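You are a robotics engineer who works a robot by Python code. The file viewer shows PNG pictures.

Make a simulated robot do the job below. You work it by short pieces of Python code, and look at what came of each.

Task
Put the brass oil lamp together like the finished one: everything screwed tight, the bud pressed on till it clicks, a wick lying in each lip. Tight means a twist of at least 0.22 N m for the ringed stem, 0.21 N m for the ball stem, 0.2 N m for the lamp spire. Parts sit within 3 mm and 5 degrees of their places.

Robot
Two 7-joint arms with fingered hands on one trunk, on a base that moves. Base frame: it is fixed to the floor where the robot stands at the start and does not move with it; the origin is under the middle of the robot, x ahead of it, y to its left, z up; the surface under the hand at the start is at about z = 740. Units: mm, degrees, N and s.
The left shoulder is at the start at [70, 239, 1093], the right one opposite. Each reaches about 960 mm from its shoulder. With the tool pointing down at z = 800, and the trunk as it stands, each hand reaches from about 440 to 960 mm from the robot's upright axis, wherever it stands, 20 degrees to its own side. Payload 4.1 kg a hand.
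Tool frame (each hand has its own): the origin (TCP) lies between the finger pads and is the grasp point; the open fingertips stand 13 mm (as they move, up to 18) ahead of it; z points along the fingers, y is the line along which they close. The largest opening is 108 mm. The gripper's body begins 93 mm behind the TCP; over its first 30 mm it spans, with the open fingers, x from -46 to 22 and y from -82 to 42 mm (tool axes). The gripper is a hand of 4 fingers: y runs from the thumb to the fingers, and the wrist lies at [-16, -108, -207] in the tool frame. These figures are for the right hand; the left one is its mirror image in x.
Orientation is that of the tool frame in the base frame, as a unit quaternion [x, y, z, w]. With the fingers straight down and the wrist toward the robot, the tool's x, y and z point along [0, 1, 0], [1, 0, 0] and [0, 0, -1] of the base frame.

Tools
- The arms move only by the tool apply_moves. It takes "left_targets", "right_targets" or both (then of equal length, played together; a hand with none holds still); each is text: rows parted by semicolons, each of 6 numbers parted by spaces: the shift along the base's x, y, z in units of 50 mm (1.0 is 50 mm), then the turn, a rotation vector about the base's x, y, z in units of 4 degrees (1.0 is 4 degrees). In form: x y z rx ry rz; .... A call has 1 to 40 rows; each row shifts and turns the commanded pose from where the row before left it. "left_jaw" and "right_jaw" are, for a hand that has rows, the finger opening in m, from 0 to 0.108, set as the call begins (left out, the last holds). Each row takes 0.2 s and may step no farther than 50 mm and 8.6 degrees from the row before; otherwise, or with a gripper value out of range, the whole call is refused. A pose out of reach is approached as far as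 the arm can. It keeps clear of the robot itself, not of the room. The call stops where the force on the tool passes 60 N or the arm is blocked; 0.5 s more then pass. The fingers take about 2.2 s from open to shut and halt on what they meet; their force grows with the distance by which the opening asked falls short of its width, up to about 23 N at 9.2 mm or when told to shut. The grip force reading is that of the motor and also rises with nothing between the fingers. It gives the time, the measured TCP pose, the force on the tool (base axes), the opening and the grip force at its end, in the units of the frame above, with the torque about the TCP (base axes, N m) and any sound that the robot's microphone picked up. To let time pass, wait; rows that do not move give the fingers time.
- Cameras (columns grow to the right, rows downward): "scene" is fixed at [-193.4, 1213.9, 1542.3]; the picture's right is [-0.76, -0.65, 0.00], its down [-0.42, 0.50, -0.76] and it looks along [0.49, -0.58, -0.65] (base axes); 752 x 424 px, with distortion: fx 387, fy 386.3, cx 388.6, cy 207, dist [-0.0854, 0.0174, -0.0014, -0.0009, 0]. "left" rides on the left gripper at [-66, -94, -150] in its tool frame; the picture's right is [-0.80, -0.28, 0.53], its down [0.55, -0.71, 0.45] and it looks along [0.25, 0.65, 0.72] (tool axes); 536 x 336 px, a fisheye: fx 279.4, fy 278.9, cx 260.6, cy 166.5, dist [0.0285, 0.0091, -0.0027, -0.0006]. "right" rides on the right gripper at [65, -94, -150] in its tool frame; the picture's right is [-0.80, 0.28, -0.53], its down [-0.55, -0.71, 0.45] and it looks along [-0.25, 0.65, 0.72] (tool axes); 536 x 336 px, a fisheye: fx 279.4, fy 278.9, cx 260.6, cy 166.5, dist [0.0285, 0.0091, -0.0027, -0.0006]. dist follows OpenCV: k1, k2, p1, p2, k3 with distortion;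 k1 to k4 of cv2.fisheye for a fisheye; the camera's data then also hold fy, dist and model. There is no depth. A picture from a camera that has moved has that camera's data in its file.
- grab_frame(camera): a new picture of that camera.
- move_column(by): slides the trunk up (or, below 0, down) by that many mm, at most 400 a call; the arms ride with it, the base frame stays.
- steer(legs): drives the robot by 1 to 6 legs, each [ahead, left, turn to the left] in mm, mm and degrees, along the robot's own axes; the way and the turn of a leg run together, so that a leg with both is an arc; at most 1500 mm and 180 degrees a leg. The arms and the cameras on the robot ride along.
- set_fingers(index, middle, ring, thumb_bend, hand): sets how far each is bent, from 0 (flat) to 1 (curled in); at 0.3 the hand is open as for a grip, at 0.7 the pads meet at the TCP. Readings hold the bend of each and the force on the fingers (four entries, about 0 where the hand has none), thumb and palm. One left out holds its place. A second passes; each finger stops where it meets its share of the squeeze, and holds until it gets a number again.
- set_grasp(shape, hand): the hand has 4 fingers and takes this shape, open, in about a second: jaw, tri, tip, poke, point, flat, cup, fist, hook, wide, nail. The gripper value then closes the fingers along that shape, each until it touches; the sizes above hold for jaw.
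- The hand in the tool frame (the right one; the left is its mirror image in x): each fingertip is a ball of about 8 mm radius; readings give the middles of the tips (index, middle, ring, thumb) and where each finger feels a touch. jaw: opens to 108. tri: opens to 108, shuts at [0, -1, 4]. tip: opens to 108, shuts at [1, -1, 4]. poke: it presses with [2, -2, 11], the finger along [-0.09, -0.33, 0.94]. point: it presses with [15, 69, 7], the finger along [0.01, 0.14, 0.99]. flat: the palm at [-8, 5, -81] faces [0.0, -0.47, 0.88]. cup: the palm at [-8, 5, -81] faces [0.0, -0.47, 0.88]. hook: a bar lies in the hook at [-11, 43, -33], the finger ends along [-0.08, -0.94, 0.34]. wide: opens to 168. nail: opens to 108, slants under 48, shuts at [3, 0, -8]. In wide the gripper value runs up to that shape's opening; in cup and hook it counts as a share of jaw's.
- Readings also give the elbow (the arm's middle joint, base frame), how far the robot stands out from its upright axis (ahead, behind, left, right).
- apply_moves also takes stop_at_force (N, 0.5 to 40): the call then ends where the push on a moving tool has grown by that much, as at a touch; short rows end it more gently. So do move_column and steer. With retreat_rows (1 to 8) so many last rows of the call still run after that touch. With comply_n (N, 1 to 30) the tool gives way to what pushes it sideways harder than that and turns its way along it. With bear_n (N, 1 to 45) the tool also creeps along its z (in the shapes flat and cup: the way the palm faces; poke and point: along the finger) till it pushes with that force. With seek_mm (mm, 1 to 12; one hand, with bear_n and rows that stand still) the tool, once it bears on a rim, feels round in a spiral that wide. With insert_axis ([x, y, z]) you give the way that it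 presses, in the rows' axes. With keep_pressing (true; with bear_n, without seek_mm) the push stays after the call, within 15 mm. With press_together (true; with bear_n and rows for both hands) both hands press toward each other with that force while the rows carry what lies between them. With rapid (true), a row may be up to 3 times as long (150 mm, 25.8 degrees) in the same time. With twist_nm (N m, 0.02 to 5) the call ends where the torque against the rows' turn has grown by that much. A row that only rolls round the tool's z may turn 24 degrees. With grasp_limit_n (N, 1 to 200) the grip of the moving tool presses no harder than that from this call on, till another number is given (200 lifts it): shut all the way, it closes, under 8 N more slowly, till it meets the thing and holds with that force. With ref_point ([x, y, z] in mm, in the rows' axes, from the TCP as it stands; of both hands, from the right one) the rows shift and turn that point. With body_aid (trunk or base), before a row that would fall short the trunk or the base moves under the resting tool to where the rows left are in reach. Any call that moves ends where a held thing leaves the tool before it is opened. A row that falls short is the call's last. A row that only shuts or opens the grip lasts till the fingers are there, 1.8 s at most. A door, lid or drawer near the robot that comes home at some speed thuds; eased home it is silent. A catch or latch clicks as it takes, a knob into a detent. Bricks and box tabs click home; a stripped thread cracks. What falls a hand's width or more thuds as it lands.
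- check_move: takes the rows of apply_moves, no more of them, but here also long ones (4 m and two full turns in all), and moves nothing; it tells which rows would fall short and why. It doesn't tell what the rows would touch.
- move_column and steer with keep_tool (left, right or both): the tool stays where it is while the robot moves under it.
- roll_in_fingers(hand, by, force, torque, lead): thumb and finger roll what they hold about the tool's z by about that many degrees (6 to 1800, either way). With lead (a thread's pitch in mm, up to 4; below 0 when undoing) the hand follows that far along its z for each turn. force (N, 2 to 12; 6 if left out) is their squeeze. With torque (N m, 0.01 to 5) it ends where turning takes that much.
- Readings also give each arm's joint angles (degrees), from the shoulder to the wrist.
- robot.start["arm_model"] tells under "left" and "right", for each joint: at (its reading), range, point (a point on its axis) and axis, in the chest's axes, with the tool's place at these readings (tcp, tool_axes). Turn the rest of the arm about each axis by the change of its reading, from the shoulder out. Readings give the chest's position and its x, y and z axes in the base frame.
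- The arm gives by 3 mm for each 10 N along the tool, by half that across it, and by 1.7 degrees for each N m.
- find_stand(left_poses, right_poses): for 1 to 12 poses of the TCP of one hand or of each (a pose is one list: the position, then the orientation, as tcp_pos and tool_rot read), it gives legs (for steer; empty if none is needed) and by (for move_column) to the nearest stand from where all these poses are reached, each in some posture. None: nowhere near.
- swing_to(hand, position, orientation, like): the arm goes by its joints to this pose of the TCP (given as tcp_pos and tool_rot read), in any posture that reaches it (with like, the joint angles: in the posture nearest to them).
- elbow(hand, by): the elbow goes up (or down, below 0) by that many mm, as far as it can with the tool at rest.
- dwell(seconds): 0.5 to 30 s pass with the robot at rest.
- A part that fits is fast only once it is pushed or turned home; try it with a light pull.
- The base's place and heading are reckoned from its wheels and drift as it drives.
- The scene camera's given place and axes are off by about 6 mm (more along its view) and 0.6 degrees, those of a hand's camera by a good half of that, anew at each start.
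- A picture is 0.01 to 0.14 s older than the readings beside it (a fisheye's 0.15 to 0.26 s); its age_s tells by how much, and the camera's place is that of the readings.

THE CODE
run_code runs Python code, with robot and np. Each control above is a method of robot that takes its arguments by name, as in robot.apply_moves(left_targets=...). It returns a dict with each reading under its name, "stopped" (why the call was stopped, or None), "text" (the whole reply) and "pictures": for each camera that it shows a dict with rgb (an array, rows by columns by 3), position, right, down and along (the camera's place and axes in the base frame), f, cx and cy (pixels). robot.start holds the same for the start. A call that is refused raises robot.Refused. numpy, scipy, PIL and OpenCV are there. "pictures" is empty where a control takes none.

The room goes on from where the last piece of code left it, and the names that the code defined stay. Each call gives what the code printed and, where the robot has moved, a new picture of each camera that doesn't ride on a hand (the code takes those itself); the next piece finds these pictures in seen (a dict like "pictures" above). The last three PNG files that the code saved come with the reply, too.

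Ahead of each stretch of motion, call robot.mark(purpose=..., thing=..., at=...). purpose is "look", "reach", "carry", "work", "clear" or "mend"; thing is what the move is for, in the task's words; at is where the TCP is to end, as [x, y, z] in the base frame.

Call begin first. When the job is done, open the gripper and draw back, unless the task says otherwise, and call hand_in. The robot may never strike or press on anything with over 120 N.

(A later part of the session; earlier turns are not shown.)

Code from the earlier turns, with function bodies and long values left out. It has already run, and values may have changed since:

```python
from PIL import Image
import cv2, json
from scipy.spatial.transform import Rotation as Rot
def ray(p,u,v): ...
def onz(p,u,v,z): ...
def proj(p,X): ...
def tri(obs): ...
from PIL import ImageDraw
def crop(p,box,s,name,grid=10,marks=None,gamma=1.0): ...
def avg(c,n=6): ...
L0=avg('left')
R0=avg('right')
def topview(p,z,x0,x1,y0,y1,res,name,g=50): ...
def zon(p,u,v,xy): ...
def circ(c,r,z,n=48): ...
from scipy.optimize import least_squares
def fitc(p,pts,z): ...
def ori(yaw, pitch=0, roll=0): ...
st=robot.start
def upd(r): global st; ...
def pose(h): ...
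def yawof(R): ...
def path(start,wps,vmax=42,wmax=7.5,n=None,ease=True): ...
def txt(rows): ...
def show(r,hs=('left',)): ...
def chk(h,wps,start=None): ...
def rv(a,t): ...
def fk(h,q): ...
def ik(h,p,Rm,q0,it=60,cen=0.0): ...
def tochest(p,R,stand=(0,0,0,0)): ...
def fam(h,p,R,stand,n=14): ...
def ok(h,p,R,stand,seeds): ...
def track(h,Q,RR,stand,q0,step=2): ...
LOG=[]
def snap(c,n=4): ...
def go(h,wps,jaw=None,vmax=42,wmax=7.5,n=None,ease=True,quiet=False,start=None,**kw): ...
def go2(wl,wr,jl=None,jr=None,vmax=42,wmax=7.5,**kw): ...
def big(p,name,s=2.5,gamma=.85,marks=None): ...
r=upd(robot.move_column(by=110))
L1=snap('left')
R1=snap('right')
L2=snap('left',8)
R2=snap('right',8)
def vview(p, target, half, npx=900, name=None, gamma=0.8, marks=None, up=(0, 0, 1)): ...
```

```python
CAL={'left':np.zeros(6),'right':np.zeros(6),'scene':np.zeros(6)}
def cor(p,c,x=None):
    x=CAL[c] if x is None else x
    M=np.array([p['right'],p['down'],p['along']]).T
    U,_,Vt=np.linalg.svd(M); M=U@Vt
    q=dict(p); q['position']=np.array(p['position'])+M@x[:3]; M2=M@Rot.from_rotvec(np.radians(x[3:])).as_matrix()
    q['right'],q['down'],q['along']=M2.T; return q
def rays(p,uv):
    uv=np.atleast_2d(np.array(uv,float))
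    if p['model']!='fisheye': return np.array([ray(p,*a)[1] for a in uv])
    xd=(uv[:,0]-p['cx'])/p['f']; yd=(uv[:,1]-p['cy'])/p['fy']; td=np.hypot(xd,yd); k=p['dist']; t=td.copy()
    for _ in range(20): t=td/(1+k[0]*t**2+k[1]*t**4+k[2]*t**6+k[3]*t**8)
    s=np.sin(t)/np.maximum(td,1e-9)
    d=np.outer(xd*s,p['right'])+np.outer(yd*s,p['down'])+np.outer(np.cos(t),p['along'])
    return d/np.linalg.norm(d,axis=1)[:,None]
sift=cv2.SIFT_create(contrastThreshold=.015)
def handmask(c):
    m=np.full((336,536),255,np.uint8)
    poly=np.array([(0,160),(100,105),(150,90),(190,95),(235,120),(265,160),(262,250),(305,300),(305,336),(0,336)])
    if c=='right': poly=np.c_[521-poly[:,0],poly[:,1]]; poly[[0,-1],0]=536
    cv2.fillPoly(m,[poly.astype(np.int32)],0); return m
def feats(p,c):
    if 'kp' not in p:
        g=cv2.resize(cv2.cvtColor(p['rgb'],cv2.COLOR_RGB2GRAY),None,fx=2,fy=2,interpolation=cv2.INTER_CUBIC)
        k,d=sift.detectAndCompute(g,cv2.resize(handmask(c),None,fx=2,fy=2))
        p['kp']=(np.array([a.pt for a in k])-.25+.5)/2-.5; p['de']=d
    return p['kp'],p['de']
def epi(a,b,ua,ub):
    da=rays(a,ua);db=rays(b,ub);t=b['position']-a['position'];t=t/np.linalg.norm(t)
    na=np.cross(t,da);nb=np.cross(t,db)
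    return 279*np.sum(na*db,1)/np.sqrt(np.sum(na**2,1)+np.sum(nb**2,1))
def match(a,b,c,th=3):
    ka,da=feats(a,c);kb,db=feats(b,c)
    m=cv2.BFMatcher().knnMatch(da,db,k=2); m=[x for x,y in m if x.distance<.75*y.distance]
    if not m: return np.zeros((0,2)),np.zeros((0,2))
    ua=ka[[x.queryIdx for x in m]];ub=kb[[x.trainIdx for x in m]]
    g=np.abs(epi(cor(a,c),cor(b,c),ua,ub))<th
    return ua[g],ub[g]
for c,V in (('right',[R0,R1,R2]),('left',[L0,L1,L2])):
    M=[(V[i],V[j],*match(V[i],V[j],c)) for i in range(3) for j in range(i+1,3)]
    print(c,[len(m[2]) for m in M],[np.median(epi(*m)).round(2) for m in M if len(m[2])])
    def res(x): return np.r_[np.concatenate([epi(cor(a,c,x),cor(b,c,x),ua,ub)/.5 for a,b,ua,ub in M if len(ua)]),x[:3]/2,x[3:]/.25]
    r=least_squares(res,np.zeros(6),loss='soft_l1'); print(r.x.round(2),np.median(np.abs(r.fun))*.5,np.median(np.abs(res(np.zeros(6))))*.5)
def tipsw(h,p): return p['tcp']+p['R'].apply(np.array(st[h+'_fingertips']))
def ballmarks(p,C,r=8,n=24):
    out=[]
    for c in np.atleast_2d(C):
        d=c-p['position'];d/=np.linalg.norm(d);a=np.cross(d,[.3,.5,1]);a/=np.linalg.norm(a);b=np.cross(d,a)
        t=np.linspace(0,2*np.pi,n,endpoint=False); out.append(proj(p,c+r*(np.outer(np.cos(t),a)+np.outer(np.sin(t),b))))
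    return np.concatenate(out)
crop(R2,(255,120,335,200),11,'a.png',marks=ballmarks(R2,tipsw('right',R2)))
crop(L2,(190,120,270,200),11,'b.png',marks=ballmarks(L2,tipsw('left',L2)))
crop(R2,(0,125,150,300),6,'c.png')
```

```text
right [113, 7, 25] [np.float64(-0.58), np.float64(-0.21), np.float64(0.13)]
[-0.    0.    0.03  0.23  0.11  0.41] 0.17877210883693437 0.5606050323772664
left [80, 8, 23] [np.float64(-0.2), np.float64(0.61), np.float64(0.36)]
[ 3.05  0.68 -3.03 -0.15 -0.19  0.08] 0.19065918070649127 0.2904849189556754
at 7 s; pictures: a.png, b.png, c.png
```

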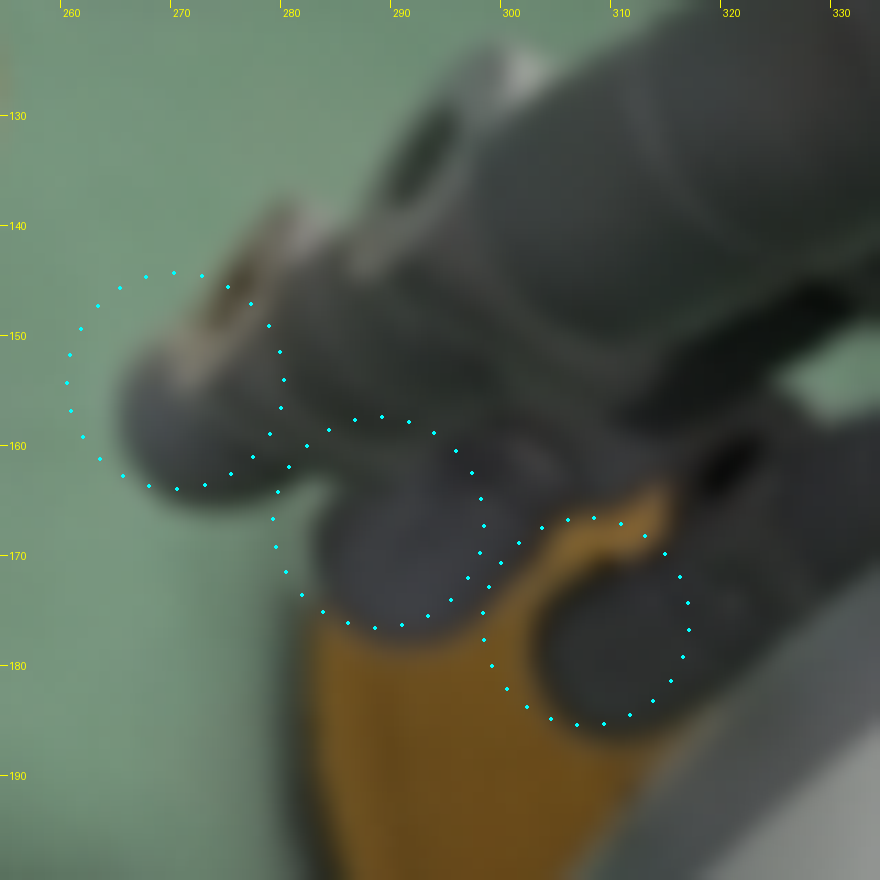

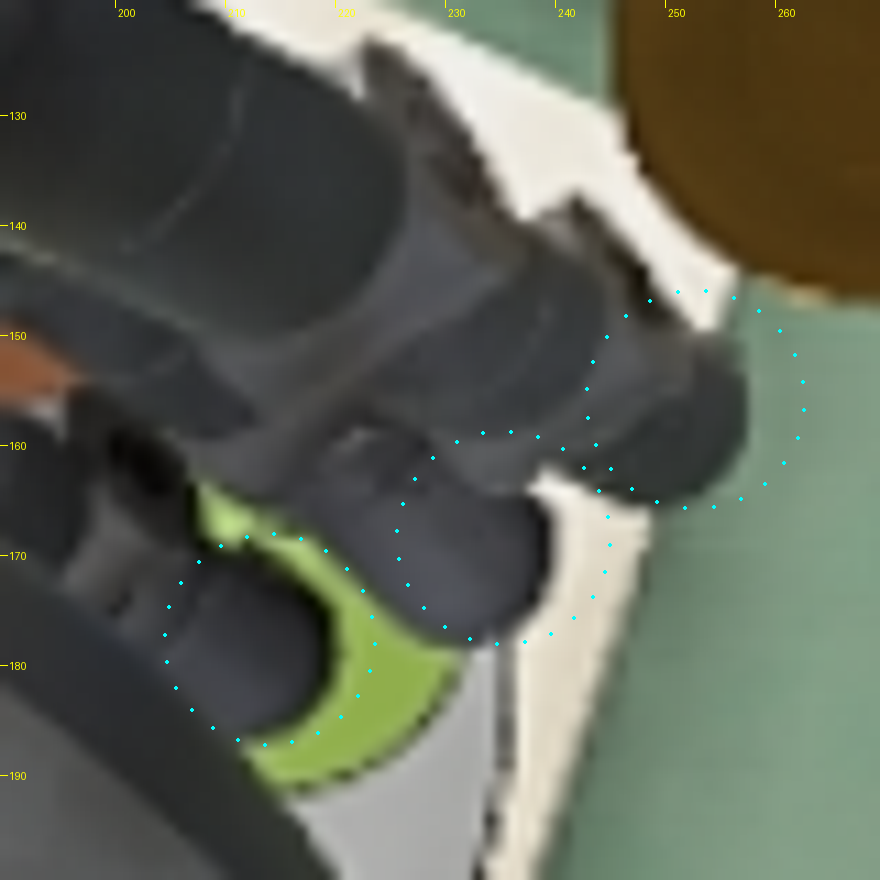

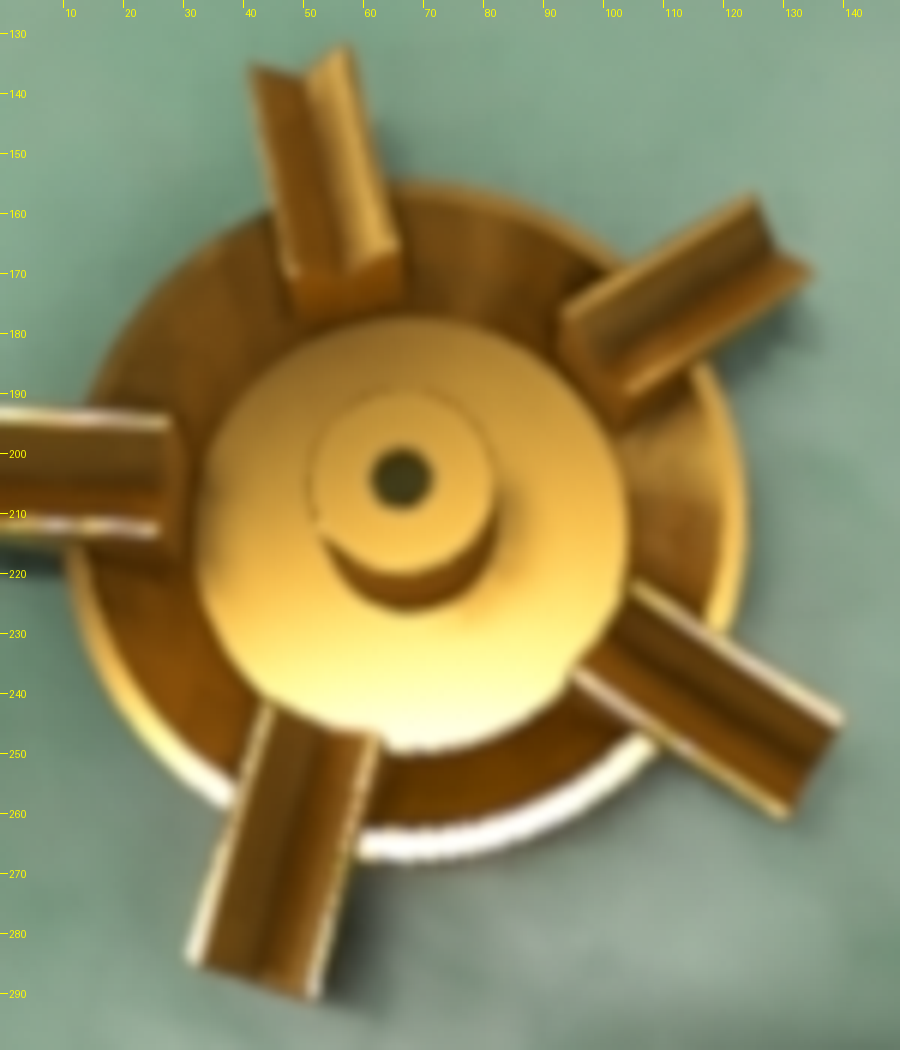

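```python
CAL['right']=np.array([0,0,0,.23,.11,.41]); CAL['left']=np.array([2,.5,-2,-.15,-.19,.08])
crop(R1,(80,235,130,300),14,'a.png',grid=5,gamma=1.6)
crop(R1,(190,190,280,295),10,'b.png',grid=5,gamma=.8)
crop(L1,(470,10,536,70),14,'c.png',grid=5,gamma=.9)
```

```text
at 7 s; pictures: a.png, b.png, c.png
```

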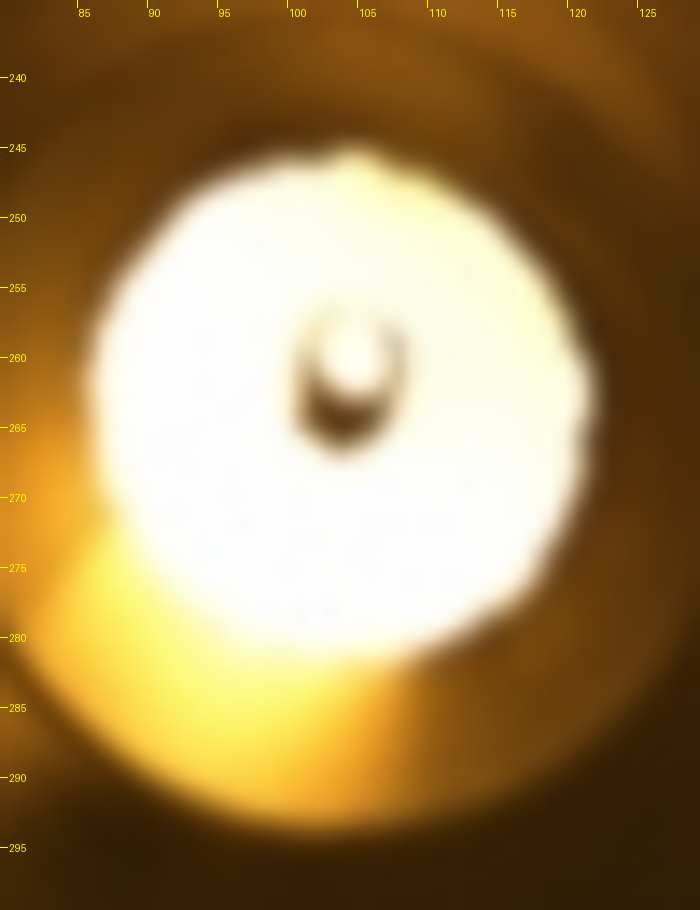

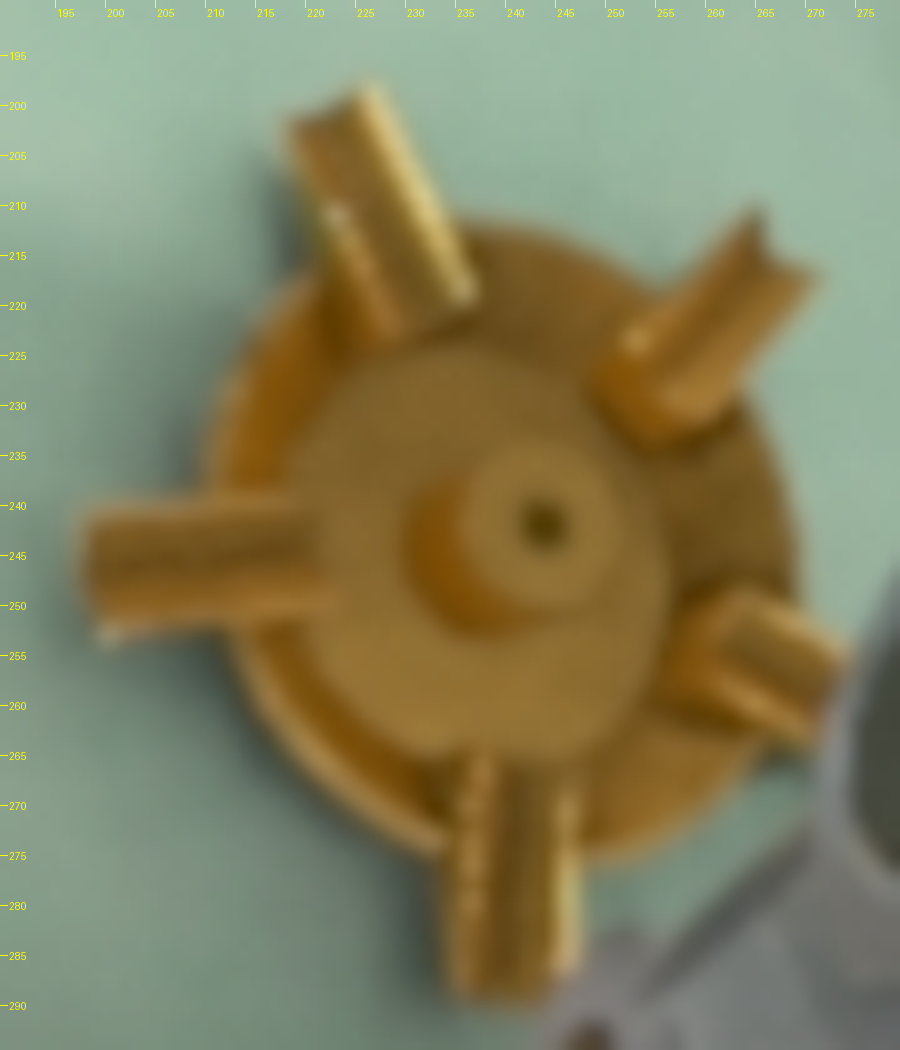

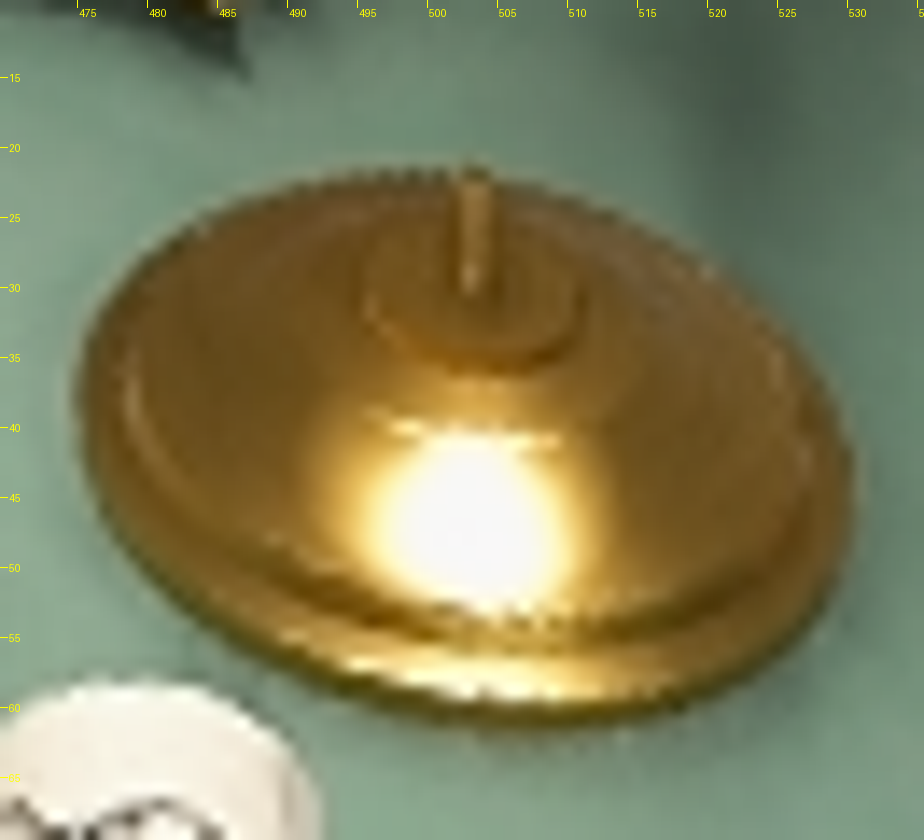

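```python
cR=lambda p:cor(p,'right'); cL=lambda p:cor(p,'left')
def T(*obs):
    X,e=tri(obs); print(X.round(1),np.round(e,1)); return X
print('bowl hole'); bowl=T((cR(R0),328.3,321.3),(cR(R1),243.8,242.1),(cR(R2),66.4,204.3))
print('dome hole'); dome=T((cR(R0),369,305.3),(cR(R2),207.7,218.7))
print('stud top'); T((cR(R1),104.8,259.8),(cL(L1),503.5,22))
print('stud foot'); T((cR(R1),103.8,263.4),(cL(L1),503.3,30.3))
print('sign corner'); T((cR(R1),233.5,152.6),(cR(R2),105.5,78.5))
for z in (745,748,751):
    print(z,fitc(cR(R2),[(204.5,194.7),(193,197),(181.5,209),(179,220.5),(184,234),(195,243.7),(206.5,247),(218.5,243.7),(228.5,233),(230.6,221.5),(226,208),(215.5,198.5)],z))
print('dome hole at z',[onz(cR(R2),207.7,218.7,z).round(1) for z in (752,755,758)])
print('base rim',fitc(cR(R1),[(42,268),(161.5,268),(100,208.6),(103,329.5)],743))
print('plate',onz(cR(R0),404.5,274.7,753).round(1),fitc(cR(R0),[(398,250),(387.5,268),(405.5,300.3),(416,282),(393,291),(409,260)],750))
def table_z(a,b,c):
    ua,ub=match(a,b,c,1); Z=np.array([tri([(cor(a,c),*x),(cor(b,c),*y)])[0] for x,y in zip(ua,ub)])
    return Z[(Z[:,2]>720)&(Z[:,2]<760)].round(1)
print(table_z(R1,R2,'right'),table_z(R0,R1,'right'),table_z(L0,L1,'left'))
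```

```text
bowl hole
[ 586.8 -214.   763.7] [0.9 0.7 1. ]
dome hole
[ 652.6 -329.   755.3] [0.3 0.3]
stud top
[464.7 -59.9 800.2] [1.9 1.9]
stud foot
[464.5 -59.8 774.4] [1.7 1.7]
sign corner
[ 738.1 -144.5  743.2] [0.2 0.2]
745 (array([ 655.7, -330.1,   28.2]), np.float64(0.9))
748 (array([ 654.2, -329.5,   27.8]), np.float64(0.9))
751 (array([ 652.7, -328.8,   27.5]), np.float64(0.9))
dome hole at z [array([ 654.6, -329.8,  752. ]), array([ 653.1, -329.1,  755. ]), array([ 651.5, -328.5,  758. ])]
base rim (array([463.2, -60. ,  76.2]), np.float64(0.1))
plate [ 773.2 -465.2  753. ] (array([ 770.7, -460.2,   67.2]), np.float64(3.1))
[[ 725.3  -87.1  758.9]
 [ 725.3  -87.1  758.9]
 [ 737.  -133.8  750.6]] [[622.8 188.3 749.9]
 [659.6 119.8 756.2]
 [658.9 118.  759.4]] [[786.2 314.6 745.7]
 [761.7 316.3 754.3]
 [761.7 316.3 754.3]
 [771.4 311.4 743.8]
 [771.4 311.4 743.8]
 [609.4 272.1 747.2]
 [613.8 267.2 738. ]
 [597.1 262.  756.3]
 [652.6 148.1 756. ]
 [675.5  99.3 731.6]
 [734.  -47.9 720.7]
 [705.4 -59.1 748.6]
 [472.6 184.3 745.5]]
at 7 s; pictures: none, as the robot has not moved
```

```python
print('cup',onz(cR(R2),225,135,740).round())
robot.mark(purpose='reach',thing='fluted collar',at=[653,-329,760])
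r=upd(robot.set_grasp(shape='tri',hand='right')); print(r['right_fingertips'])
go('right',[([652,-329,795],ori(-22))],jaw=0.074)
print(st['right_fingertips'])
R3=snap('right',6); big(R3,'a.png',marks=np.r_[proj(cR(R3),dome),proj(cR(R3),bowl),ballmarks(cR(R3),tipsw('right',R3))])
crop(R3,(200,180,300,280),9,'b.png',marks=proj(cR(R3),dome),grid=5)
```

```text
cup [ 774. -305.  740.]
[[10.1, 60.7, 3.6], [-10.2, 61.8, 4.1], [-26.6, -8.4, -54.9], [-7.2, -61.3, 1.9]]
t 9.2 stopped None
right [650.6, -328.7, 795.7] yaw -22.4 z [-0.003 -0.002 -1.   ] F [0.0, 0.5, 0.2] T [0.01, -0.01, -0.01] gap 75.4 grip 0.0
   q [63.9, 63.7, -82.2, 93.6, -136.7, 58.2, -94.5] elbow [347.1, -514.2, 1171.7] ff [0.0, 0.0, 0.0, 0.0, 0.0, 0.0]
   | right joints allow a turn about the tool's z of: [340.0, -40.0]
[[8.4, 44.8, 3.7], [-10.9, 44.9, 3.5], [-26.6, -6.5, -60.5], [-5.0, -44.8, 2.4]]
at 9 s; pictures: scene, a.png, b.png
```

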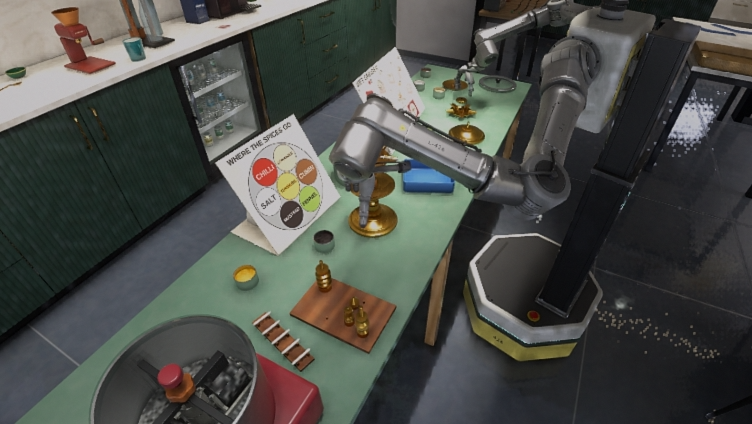

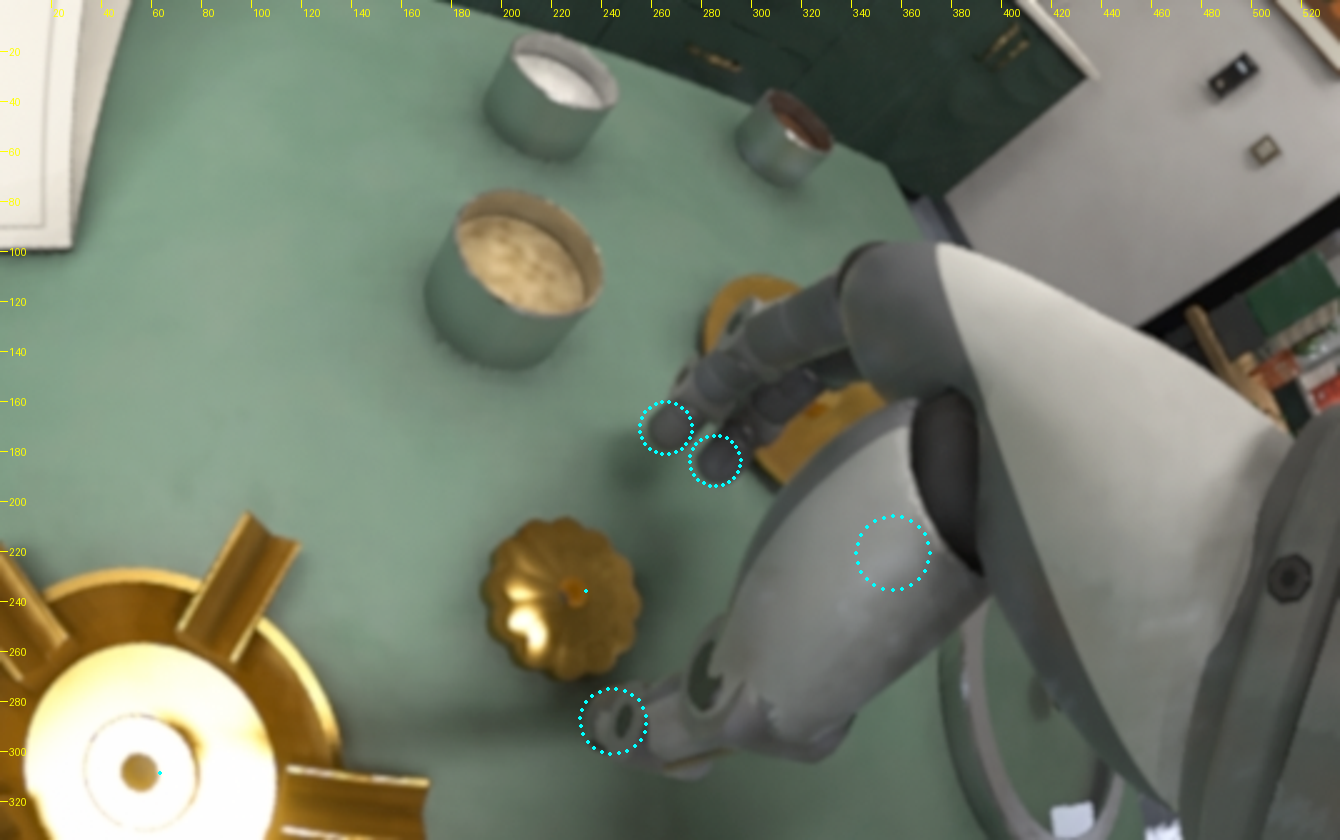

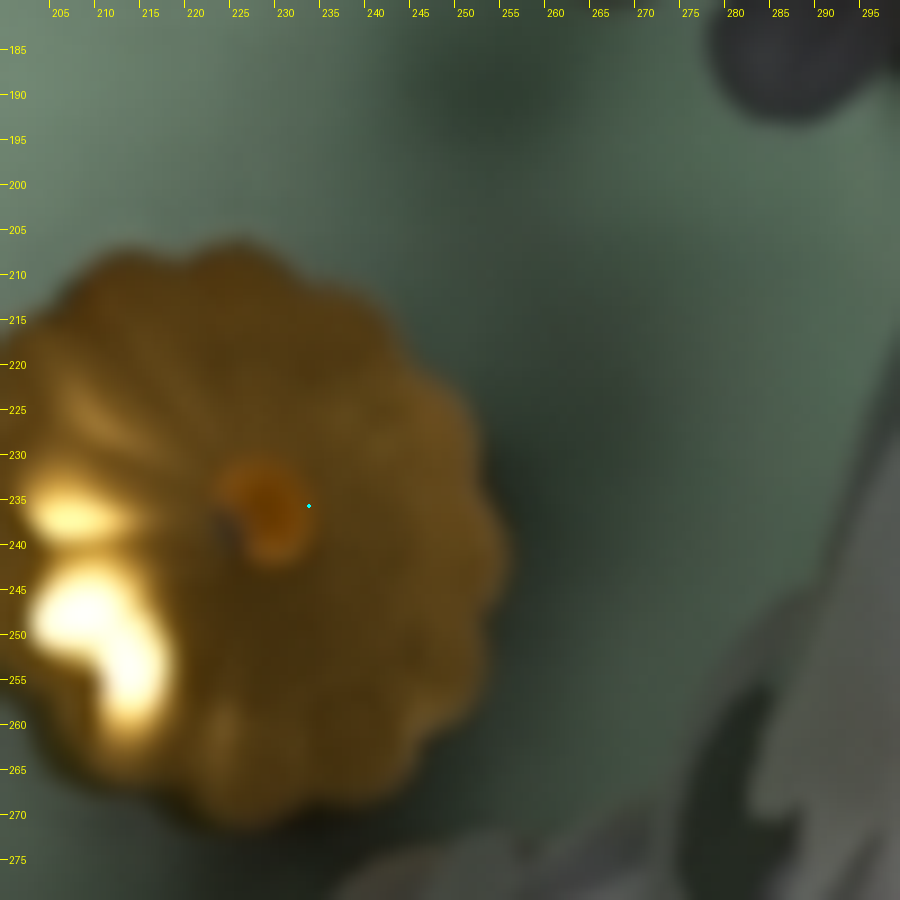

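```python
for nm,p in (('R1',R1),('R2',R2),('R3',R3)):
    print(nm,p['R'].inv().apply(p['position']-p['tcp']).round(1),p['R'].inv().apply(p['along']).round(4),p['R'].inv().apply(p['right']).round(4))
for nm,p in (('L1',L1),('L2',L2)):
    print(nm,p['R'].inv().apply(p['position']-p['tcp']).round(1),p['R'].inv().apply(p['along']).round(4))
r=robot.grab_frame(camera='right'); print(r['text']); print(r['pictures']['right']['position'],R3['position'])
print(st['text'])
V=[R0,R1,R2,R3]
for i in range(4):
    for j in range(i+1,4):
        ua,ub=match(V[i],V[j],'right',10)
        if len(ua): print(i,j,len(ua),np.percentile(epi(cR(V[i]),cR(V[j]),ua,ub),[10,30,50,70,90]).round(2))
T((cR(R1),243.8,242.1),(cR(R3),55.3,308.3)); T((cR(R2),66.4,204.3),(cR(R3),55.3,308.3)); T((cR(R2),207.7,218.7),(cR(R3),228.8,236.5))
```

```text
R1 [  66.1  -92.2 -148.4] [-0.2515  0.6503  0.7169] [-0.7963  0.2819 -0.5352]
R2 [  67.1  -95.  -150.4] [-0.251   0.648   0.7191] [-0.7967  0.2836 -0.5337]
R3 [  65.9  -93.9 -149.1] [-0.2459  0.6498  0.7192] [-0.7988  0.2843 -0.5301]
L1 [ -65.4  -92.3 -151. ] [0.2491 0.6489 0.7189]
L2 [ -65.4  -92.6 -150.2] [0.2489 0.6496 0.7184]
taken
[ 589.5 -231.6  944.8] [ 589.5 -231.6  944.8]
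clock: 9.2
left_tcp_pos: [275.8, 745.3, 985.0]
left_tool_rot: [0.906, 0.422, -0.001, 0.002]
left_contact_force: [0.3, 0.0, -0.6]
left_torque: [0.01, -0.02, 0.03]
left_finger_gap: 107.6
left_grasp_force: 0.0
left_shape: jaw
left_bend: [0.3, 0.3, 0.3, 0.3]
left_finger forces: [0.1, 0.1, 0.0, 0.0, 0.0, 0.0]
left_fingertips: [[-9.1, 61.4, 4.2], [9.2, 61.3, 4.3], [28.2, 61.9, -0.8], [6.1, -60.3, 1.8]]
left_joint angles: [-29.9, 67.5, 56.0, 88.4, 104.7, -97.7, -59.6]
left_elbow: [-38.1, 594.7, 1103.5]
right_tcp_pos: [650.6, -328.7, 795.7]
right_tool_rot: [0.831, 0.556, -0.002, 0.0]
right_contact_force: [0.0, 0.5, 0.2]
right_torque: [0.01, -0.01, -0.01]
right_finger_gap: 75.4
right_grasp_force: 0.0
right_shape: tri
right_bend: [0.42, 0.42, 0.95, 0.42]
right_finger forces: [0.0, 0.0, 0.0, 0.0, 0.0, 0.0]
right_fingertips: [[8.4, 44.8, 3.7], [-10.9, 44.9, 3.5], [-26.6, -6.5, -60.5], [-5.0, -44.8, 2.4]]
right_joint angles: [63.9, 63.7, -82.2, 93.6, -136.7, 58.2, -94.5]
right_elbow: [347.1, -514.2, 1171.7]
right joints allow a turn about the tool's z of: [340.0, -40.0]
trunk travel left (down, up): [-710.0, 230.0]
robot x, y, heading: [2.1, 2.0, -0.0]
stands out: [721.0, 289.0, 886.0, 594.0]
chest position: [2.9, 1.3, 1200.9]
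chest axes: [[1.0, -0.0001, -0.0025], [0.0001, 1.0, -0.0012], [0.0025, 0.0012, 1.0]]
0 1 125 [-0.58 -0.09  0.    0.1   0.81]
0 2 10 [-0.75 -0.27  0.03  1.88  6.34]
0 3 2 [-0.51  1.63  3.77  5.91  8.05]
1 2 31 [-4.38 -0.28  0.22  0.3   1.14]
1 3 1 [8.72 8.72 8.72 8.72 8.72]
2 3 29 [-1.18  0.28  1.12  2.11  3.61]
[ 585.4 -210.7  767.8] [1.3 1.3]
[ 587.4 -211.1  761.1] [2.5 2.5]
[ 655.5 -329.9  747.1] [1.6 1.6]
at 9 s; pictures: none, as the robot has not moved
```

```python
d=onz(cR(R3),228.8,236.5,754); print(d.round(1))
Ry=ori(-22); tgt=d-Ry.apply([-1.5,0.5,0])
go('right',[([tgt[0],tgt[1],760],Ry)],quiet=True)
go('right',[([tgt[0],tgt[1],748],Ry)],n=6,ease=False,stop_at_force=3)
R4=snap('right',6); crop(R4,(200,150,340,290),7,'b.png',marks=np.r_[proj(cR(R4),d),ballmarks(cR(R4),tipsw('right',R4))],grid=5,gamma=.8)
print(st['right_fingertips'])
```

```text
[ 651.8 -325.3  754. ]
t 12.0 stopped stopped in row 6 (right hand): the force on the tool changed by as much as was asked; the commanded pose now lies on the row's line, as far along as the tool got
right [652.0, -322.1, 752.9] yaw -22.2 z [ 0.004  0.001 -1.   ] F [-0.6, -0.6, 0.2] T [-0.01, 0.01, 0.02] gap 74.9 grip 0.0
   q [60.8, 59.9, -82.7, 90.0, -141.0, 55.9, -92.2] elbow [353.1, -504.5, 1143.5] ff [0.0, 0.1, 0.0, 0.0, 0.0, 0.1]
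   | right joints allow a turn about the tool's z of: [150.0, -40.0]
   | stopped in row 6 (right hand): the force on the tool changed by as much as was asked; the commanded pose now lies on the row's line, as far along as the tool got
[[8.4, 44.8, 3.7], [-9.5, 43.6, 3.5], [-26.5, -8.9, -59.6], [-5.0, -44.8, 2.4]]
at 12 s; pictures: scene, b.png
```

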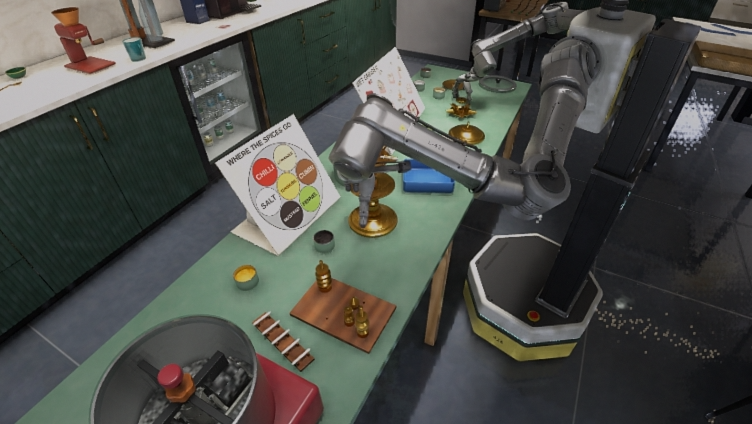

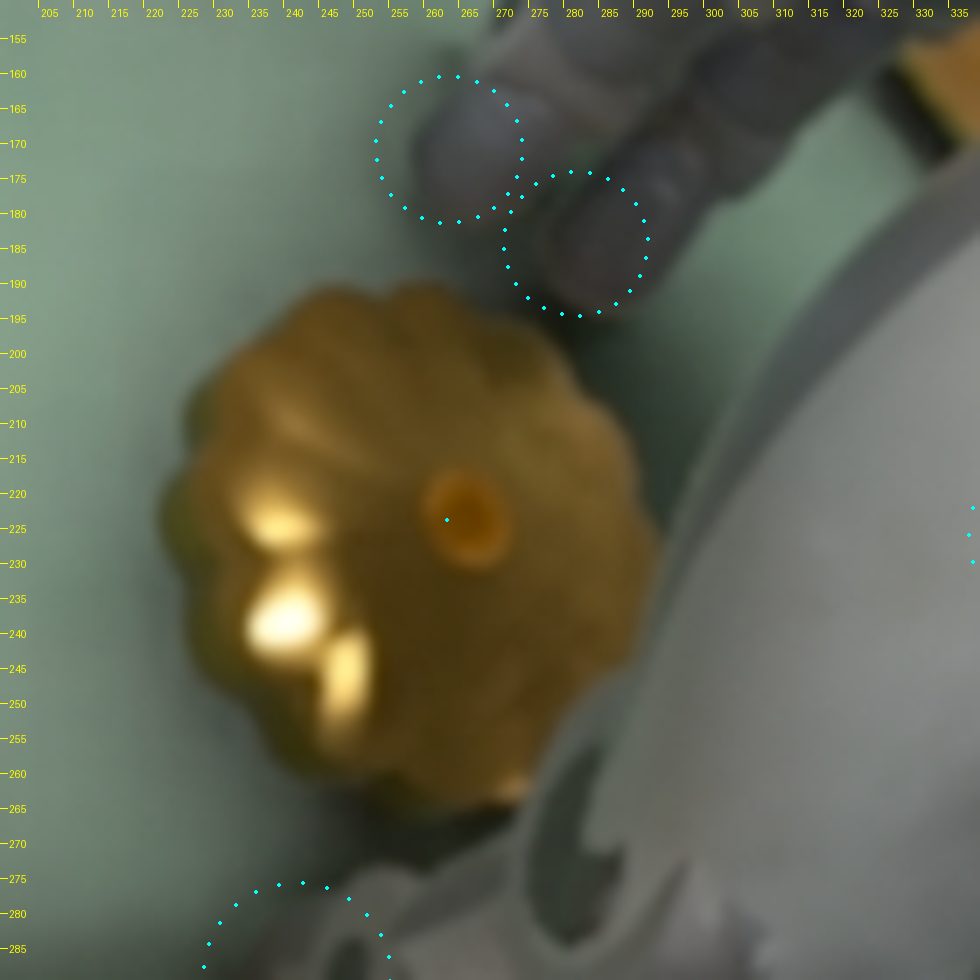

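```python
MOUNT={'right':dict(position=np.array([65.3,-93.6,-149.8]),right=np.array([-0.7974,0.2837,-0.5326]),down=np.array([-0.5494,-0.7065,0.4462]),along=np.array([-0.2497,0.6485,0.7192])),
       'left':dict(position=np.array([-65.3,-93.6,-149.8]),right=np.array([-0.7974,-0.2837,0.5326]),down=np.array([0.5494,-0.7065,0.4462]),along=np.array([0.2497,0.6485,0.7192]))}
def tc(p,h):
    q=dict(p); q.update(MOUNT[h]); return cor(q,h)
def still(h,n=1,**kw):
    r=upd(robot.apply_moves(**{h+'_targets':txt(np.zeros((n,6)))},**kw)); return r
def rel(h,rows,**kw):
    r=upd(robot.apply_moves(**{h+'_targets':txt([list(a)+[0]*(6-len(a)) for a in rows])},**kw)); return r
r=still('right',1,right_jaw=0.0,grasp_limit_n=14); show(r,('right',)); print(r['right_fingertips'])
robot.mark(purpose='carry',thing='fluted collar onto the base stud',at=[464,-60,786])
r=rel('right',[(0,0,6),(0,0,12),(0,0,22),(-3,4,25),(-6,8,15)]); show(r,('right',)); print(r['right_fingertips'])
R5=snap('right',6); crop(R5,(200,150,340,290),7,'b.png',marks=ballmarks(tc(R5,'right'),np.array(st['right_fingertips'])),grid=5,gamma=.8)
```

```text
t 13.1 stopped None
right [651.5, -323.5, 752.9] yaw -22.2 z [ 0.004  0.001 -1.   ] F [0.9, -0.6, 2.2] T [-0.01, -0.06, -0.02] gap 51.9 grip 0.1
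   q [60.7, 60.0, -82.7, 90.0, -141.0, 55.8, -92.2] elbow [354.5, -504.3, 1144.8] ff [1.6, 0.8, 0.0, 0.0, 0.7, 0.0]
   | right joints allow a turn about the tool's z of: [150.0, -40.0]
[[9.5, 32.0, 5.4], [-10.2, 31.9, 4.0], [-26.5, -8.9, -59.6], [-2.4, -35.4, 2.9]]
t 14.6 stopped None
right [641.4, -312.2, 834.7] yaw -22.2 z [ 0.006 -0.001 -1.   ] F [0.0, 0.8, 0.5] T [-0.02, -0.01, 0.01] gap 11.5 grip 0.0
   q [66.4, 65.6, -80.8, 99.1, -135.0, 62.6, -93.7] elbow [348.2, -517.5, 1190.9] ff [0.1, 0.1, 0.0, 0.0, 0.1, 0.1]
   | right joints allow a turn about the tool's z of: [310.0, -40.0]
[[10.4, 13.0, 4.9], [-9.6, 15.2, 3.7], [-26.5, -8.9, -59.6], [0.5, -13.6, 2.9]]
at 15 s; pictures: scene, b.png
```

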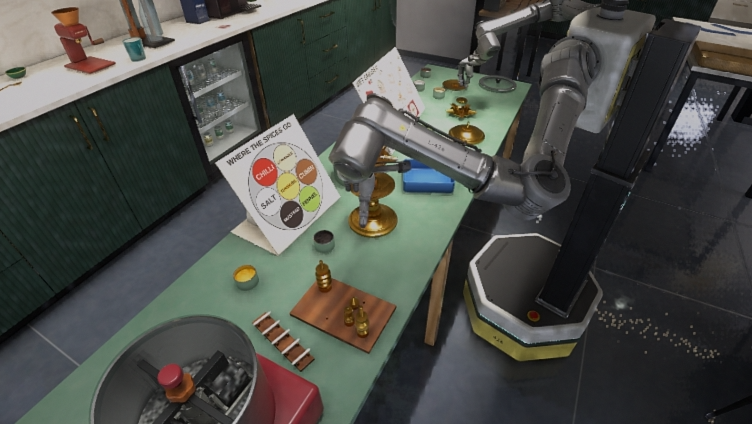

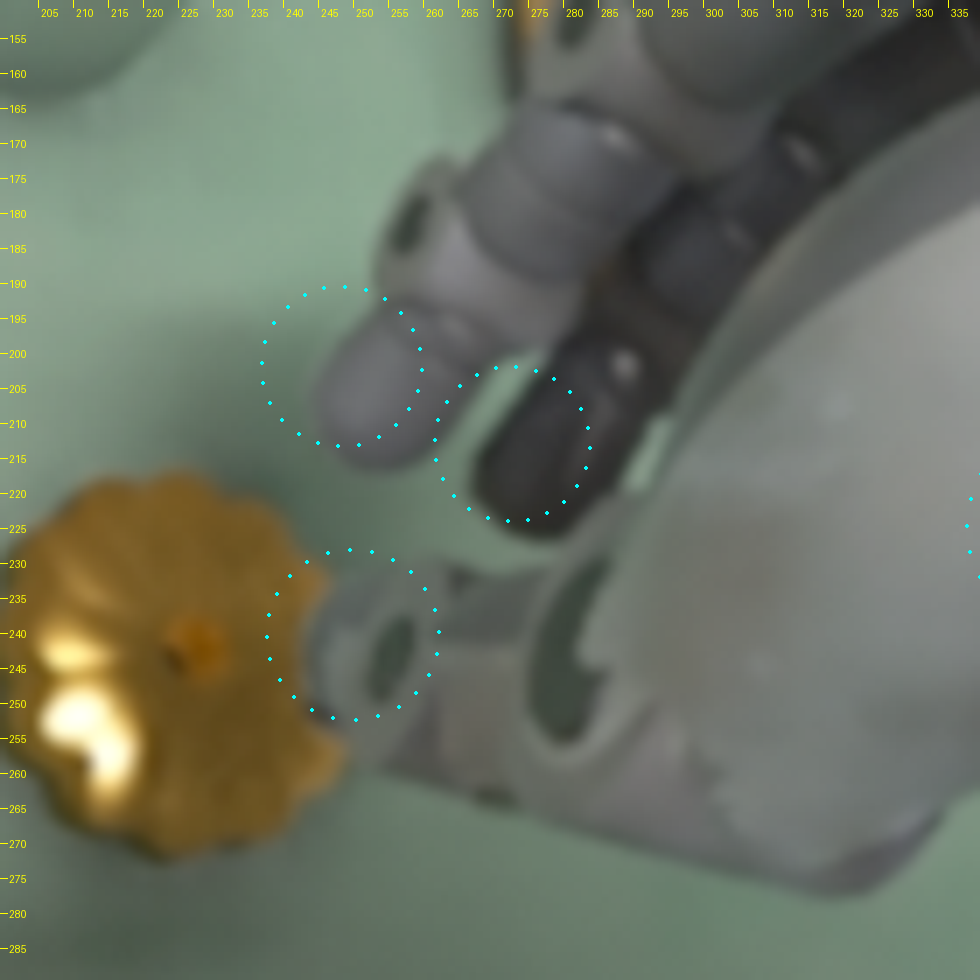

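```python
d=onz(cR(R5),227.8,242.3,756); print(d.round(1), onz(cR(R4),266,223.5,756).round(1))
robot.mark(purpose='mend',thing='fluted collar, grip again',at=[652,-324,753])
go('right',[([650,-322,795],Ry),([652,-324,775],Ry)],jaw=0.072,n=7,quiet=True); print(st['right_finger_gap'])
if st['right_finger_gap']<68: still('right',2); print(st['right_finger_gap'])
go('right',[([652,-324,752.5],Ry)],n=4,stop_at_force=3)
r=still('right',8,right_jaw=0.0,grasp_limit_n=14); show(r,('right',)); print(r['right_fingertips'])
R6=snap('right',6); crop(R6,(200,150,340,290),7,'b.png',marks=ballmarks(tc(R6,'right'),np.array(st['right_fingertips'])),grid=5,gamma=.8)
```

```text
[ 649.9 -325.6  756. ] [ 651.5 -326.   756. ]
70.2
t 18.7 stopped stopped in row 4 (right hand): the force on the tool changed by as much as was asked; the commanded pose now lies on the row's line, as far along as the tool got
right [652.5, -323.4, 752.0] yaw -21.6 z [ 0.004  0.001 -1.   ] F [0.6, -0.2, 1.9] T [-0.08, -0.02, -0.01] gap 70.1 grip 0.0
   q [60.4, 60.1, -82.3, 90.0, -141.0, 55.6, -92.8] elbow [355.1, -506.0, 1142.0] ff [0.0, 1.9, 0.0, 0.0, 0.0, 0.0]
   | right joints allow a turn about the tool's z of: [150.0, -40.0]
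   | stopped in row 4 (right hand): the force on the tool changed by as much as was asked; the commanded pose now lies on the row's line, as far along as the tool got
t 21.2 stopped None
right [652.7, -323.7, 752.3] yaw -21.6 z [ 0.004  0.001 -1.   ] F [1.2, -0.5, 3.3] T [-0.02, -0.09, -0.04] gap 44.5 grip 13.8
   q [60.4, 60.1, -82.3, 90.0, -141.0, 55.5, -92.7] elbow [353.9, -505.6, 1144.6] ff [10.2, 6.6, 0.0, 0.1, 13.4, 0.1]
   | right joints allow a turn about the tool's z of: [150.0, -40.0]
[[9.4, 28.0, 5.7], [-8.8, 29.0, 4.8], [-26.9, -6.2, -68.5], [-3.4, -34.0, 3.6]]
at 21 s; pictures: scene, b.png
```

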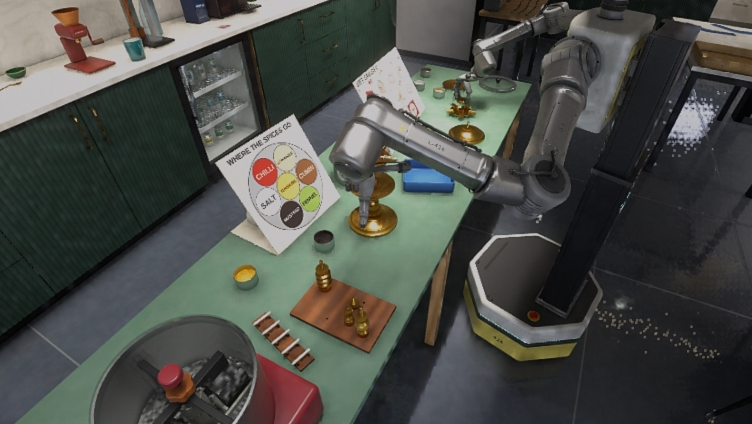

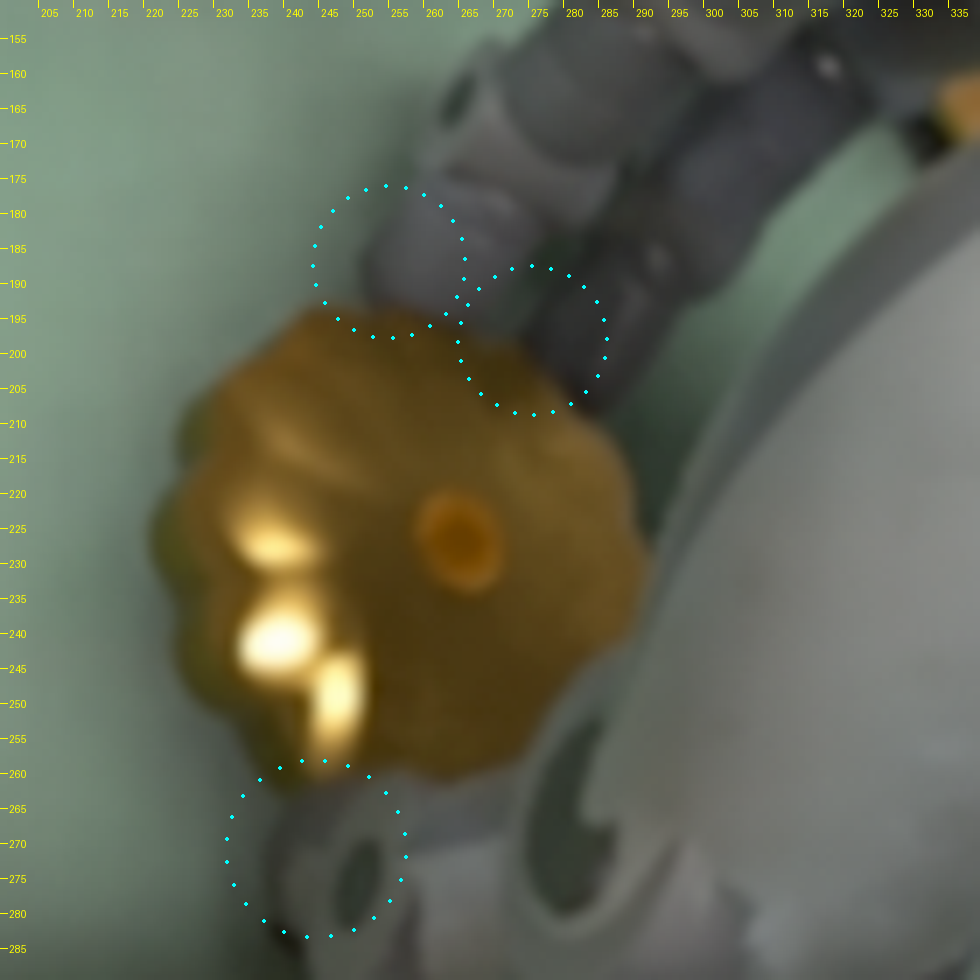

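```python
robot.mark(purpose='carry',thing='fluted collar onto the base stud',at=[464,-60,786])
r=rel('right',[(0,0,4),(0,0,8),(0,0,14),(0,0,18)]); show(r,('right',)); print(r['right_fingertips'])
R7=snap('right',6); crop(R7,(200,150,340,290),7,'b.png',grid=5,gamma=.8)
if r['right_grasp_force']>8 and r['right_finger_gap']>38:
    go('right',[([620,-280,835],Ry),([520,-140,845],Ry),([470,-75,840],Ry)])
    R8=snap('right',8); big(R8,'a.png')
```

```text
t 22.5 stopped stopped in row 4 (right hand): the held thing left the tool; the commanded pose is now the measured one
right [651.3, -324.1, 773.9] yaw -21.6 z [ 0.003  0.002 -1.   ] F [-0.8, 0.0, 0.3] T [0.03, 0.01, -0.01] gap 17.5 grip 0.0
   q [61.9, 61.9, -81.8, 92.2, -139.0, 57.0, -93.9] elbow [350.9, -513.0, 1156.8] ff [0.0, 0.1, 0.0, 0.0, 0.1, 0.0]
   | right joints allow a turn about the tool's z of: [340.0, -40.0]
   | stopped in row 4 (right hand): the held thing left the tool; the commanded pose is now the measured one
[[8.6, 16.0, 4.8], [-9.0, 18.7, 4.4], [-27.2, -7.9, -61.2], [-1.4, -18.9, 3.9]]
at 23 s; pictures: scene, b.png
```

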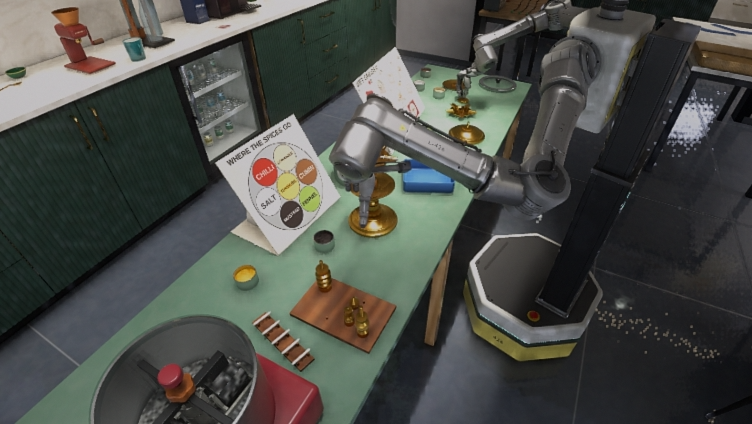

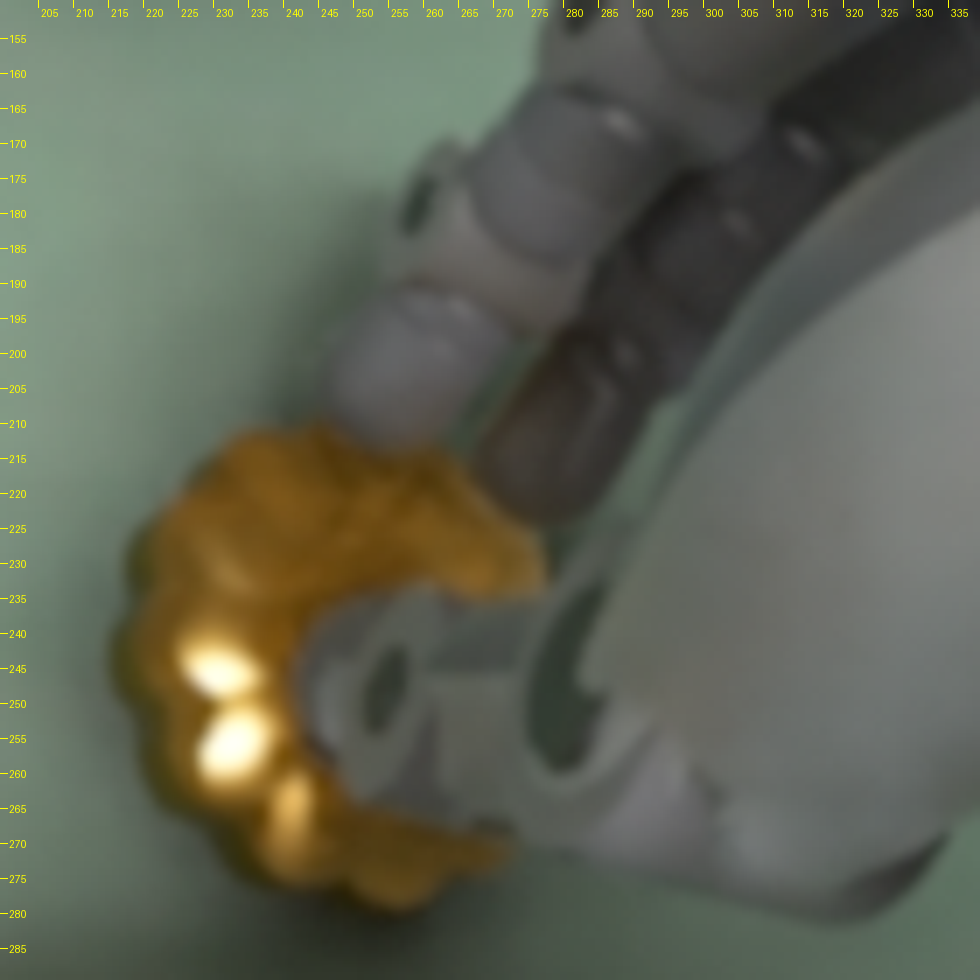

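```python
robot.mark(purpose='mend',thing='fluted collar, grip again with the nails',at=[652,-324,750])
r=upd(robot.set_grasp(shape='nail',hand='right')); print(r['right_fingertips'],r['right_finger_gap'])
go('right',[([651.5,-324,768],Ry)],jaw=0.064,n=6,ease=False); print(st['right_fingertips'],st['right_bend'])
R9=snap('right',6); crop(R9,(190,140,350,320),6,'b.png',marks=ballmarks(tc(R9,'right'),np.array(st['right_fingertips'])),grid=5,gamma=.7)
```

```text
[[1.8, 61.2, 4.0], [-9.8, -5.6, -47.9], [-27.2, -7.9, -61.2], [-6.6, -60.4, 1.5]] 104.6
t 25.5 stopped None
right [651.6, -325.4, 768.8] yaw -22.2 z [ 0.002  0.001 -1.   ] F [-0.8, -0.5, 0.0] T [-0.01, -0.01, -0.03] gap 66.1 grip 0.1
   q [61.4, 61.4, -81.9, 91.4, -139.4, 56.7, -93.5] elbow [350.9, -511.0, 1153.3] ff [0.0, 0.1, 0.1, 0.0, 0.1, 0.0]
   | right joints allow a turn about the tool's z of: [160.0, -40.0]
[[0.2, 38.1, 1.5], [-9.7, -3.6, -52.1], [-26.5, -6.9, -61.3], [-2.9, -37.2, -1.2]] [0.49, 0.93, 0.96, 0.48]
at 26 s; pictures: scene, b.png
```

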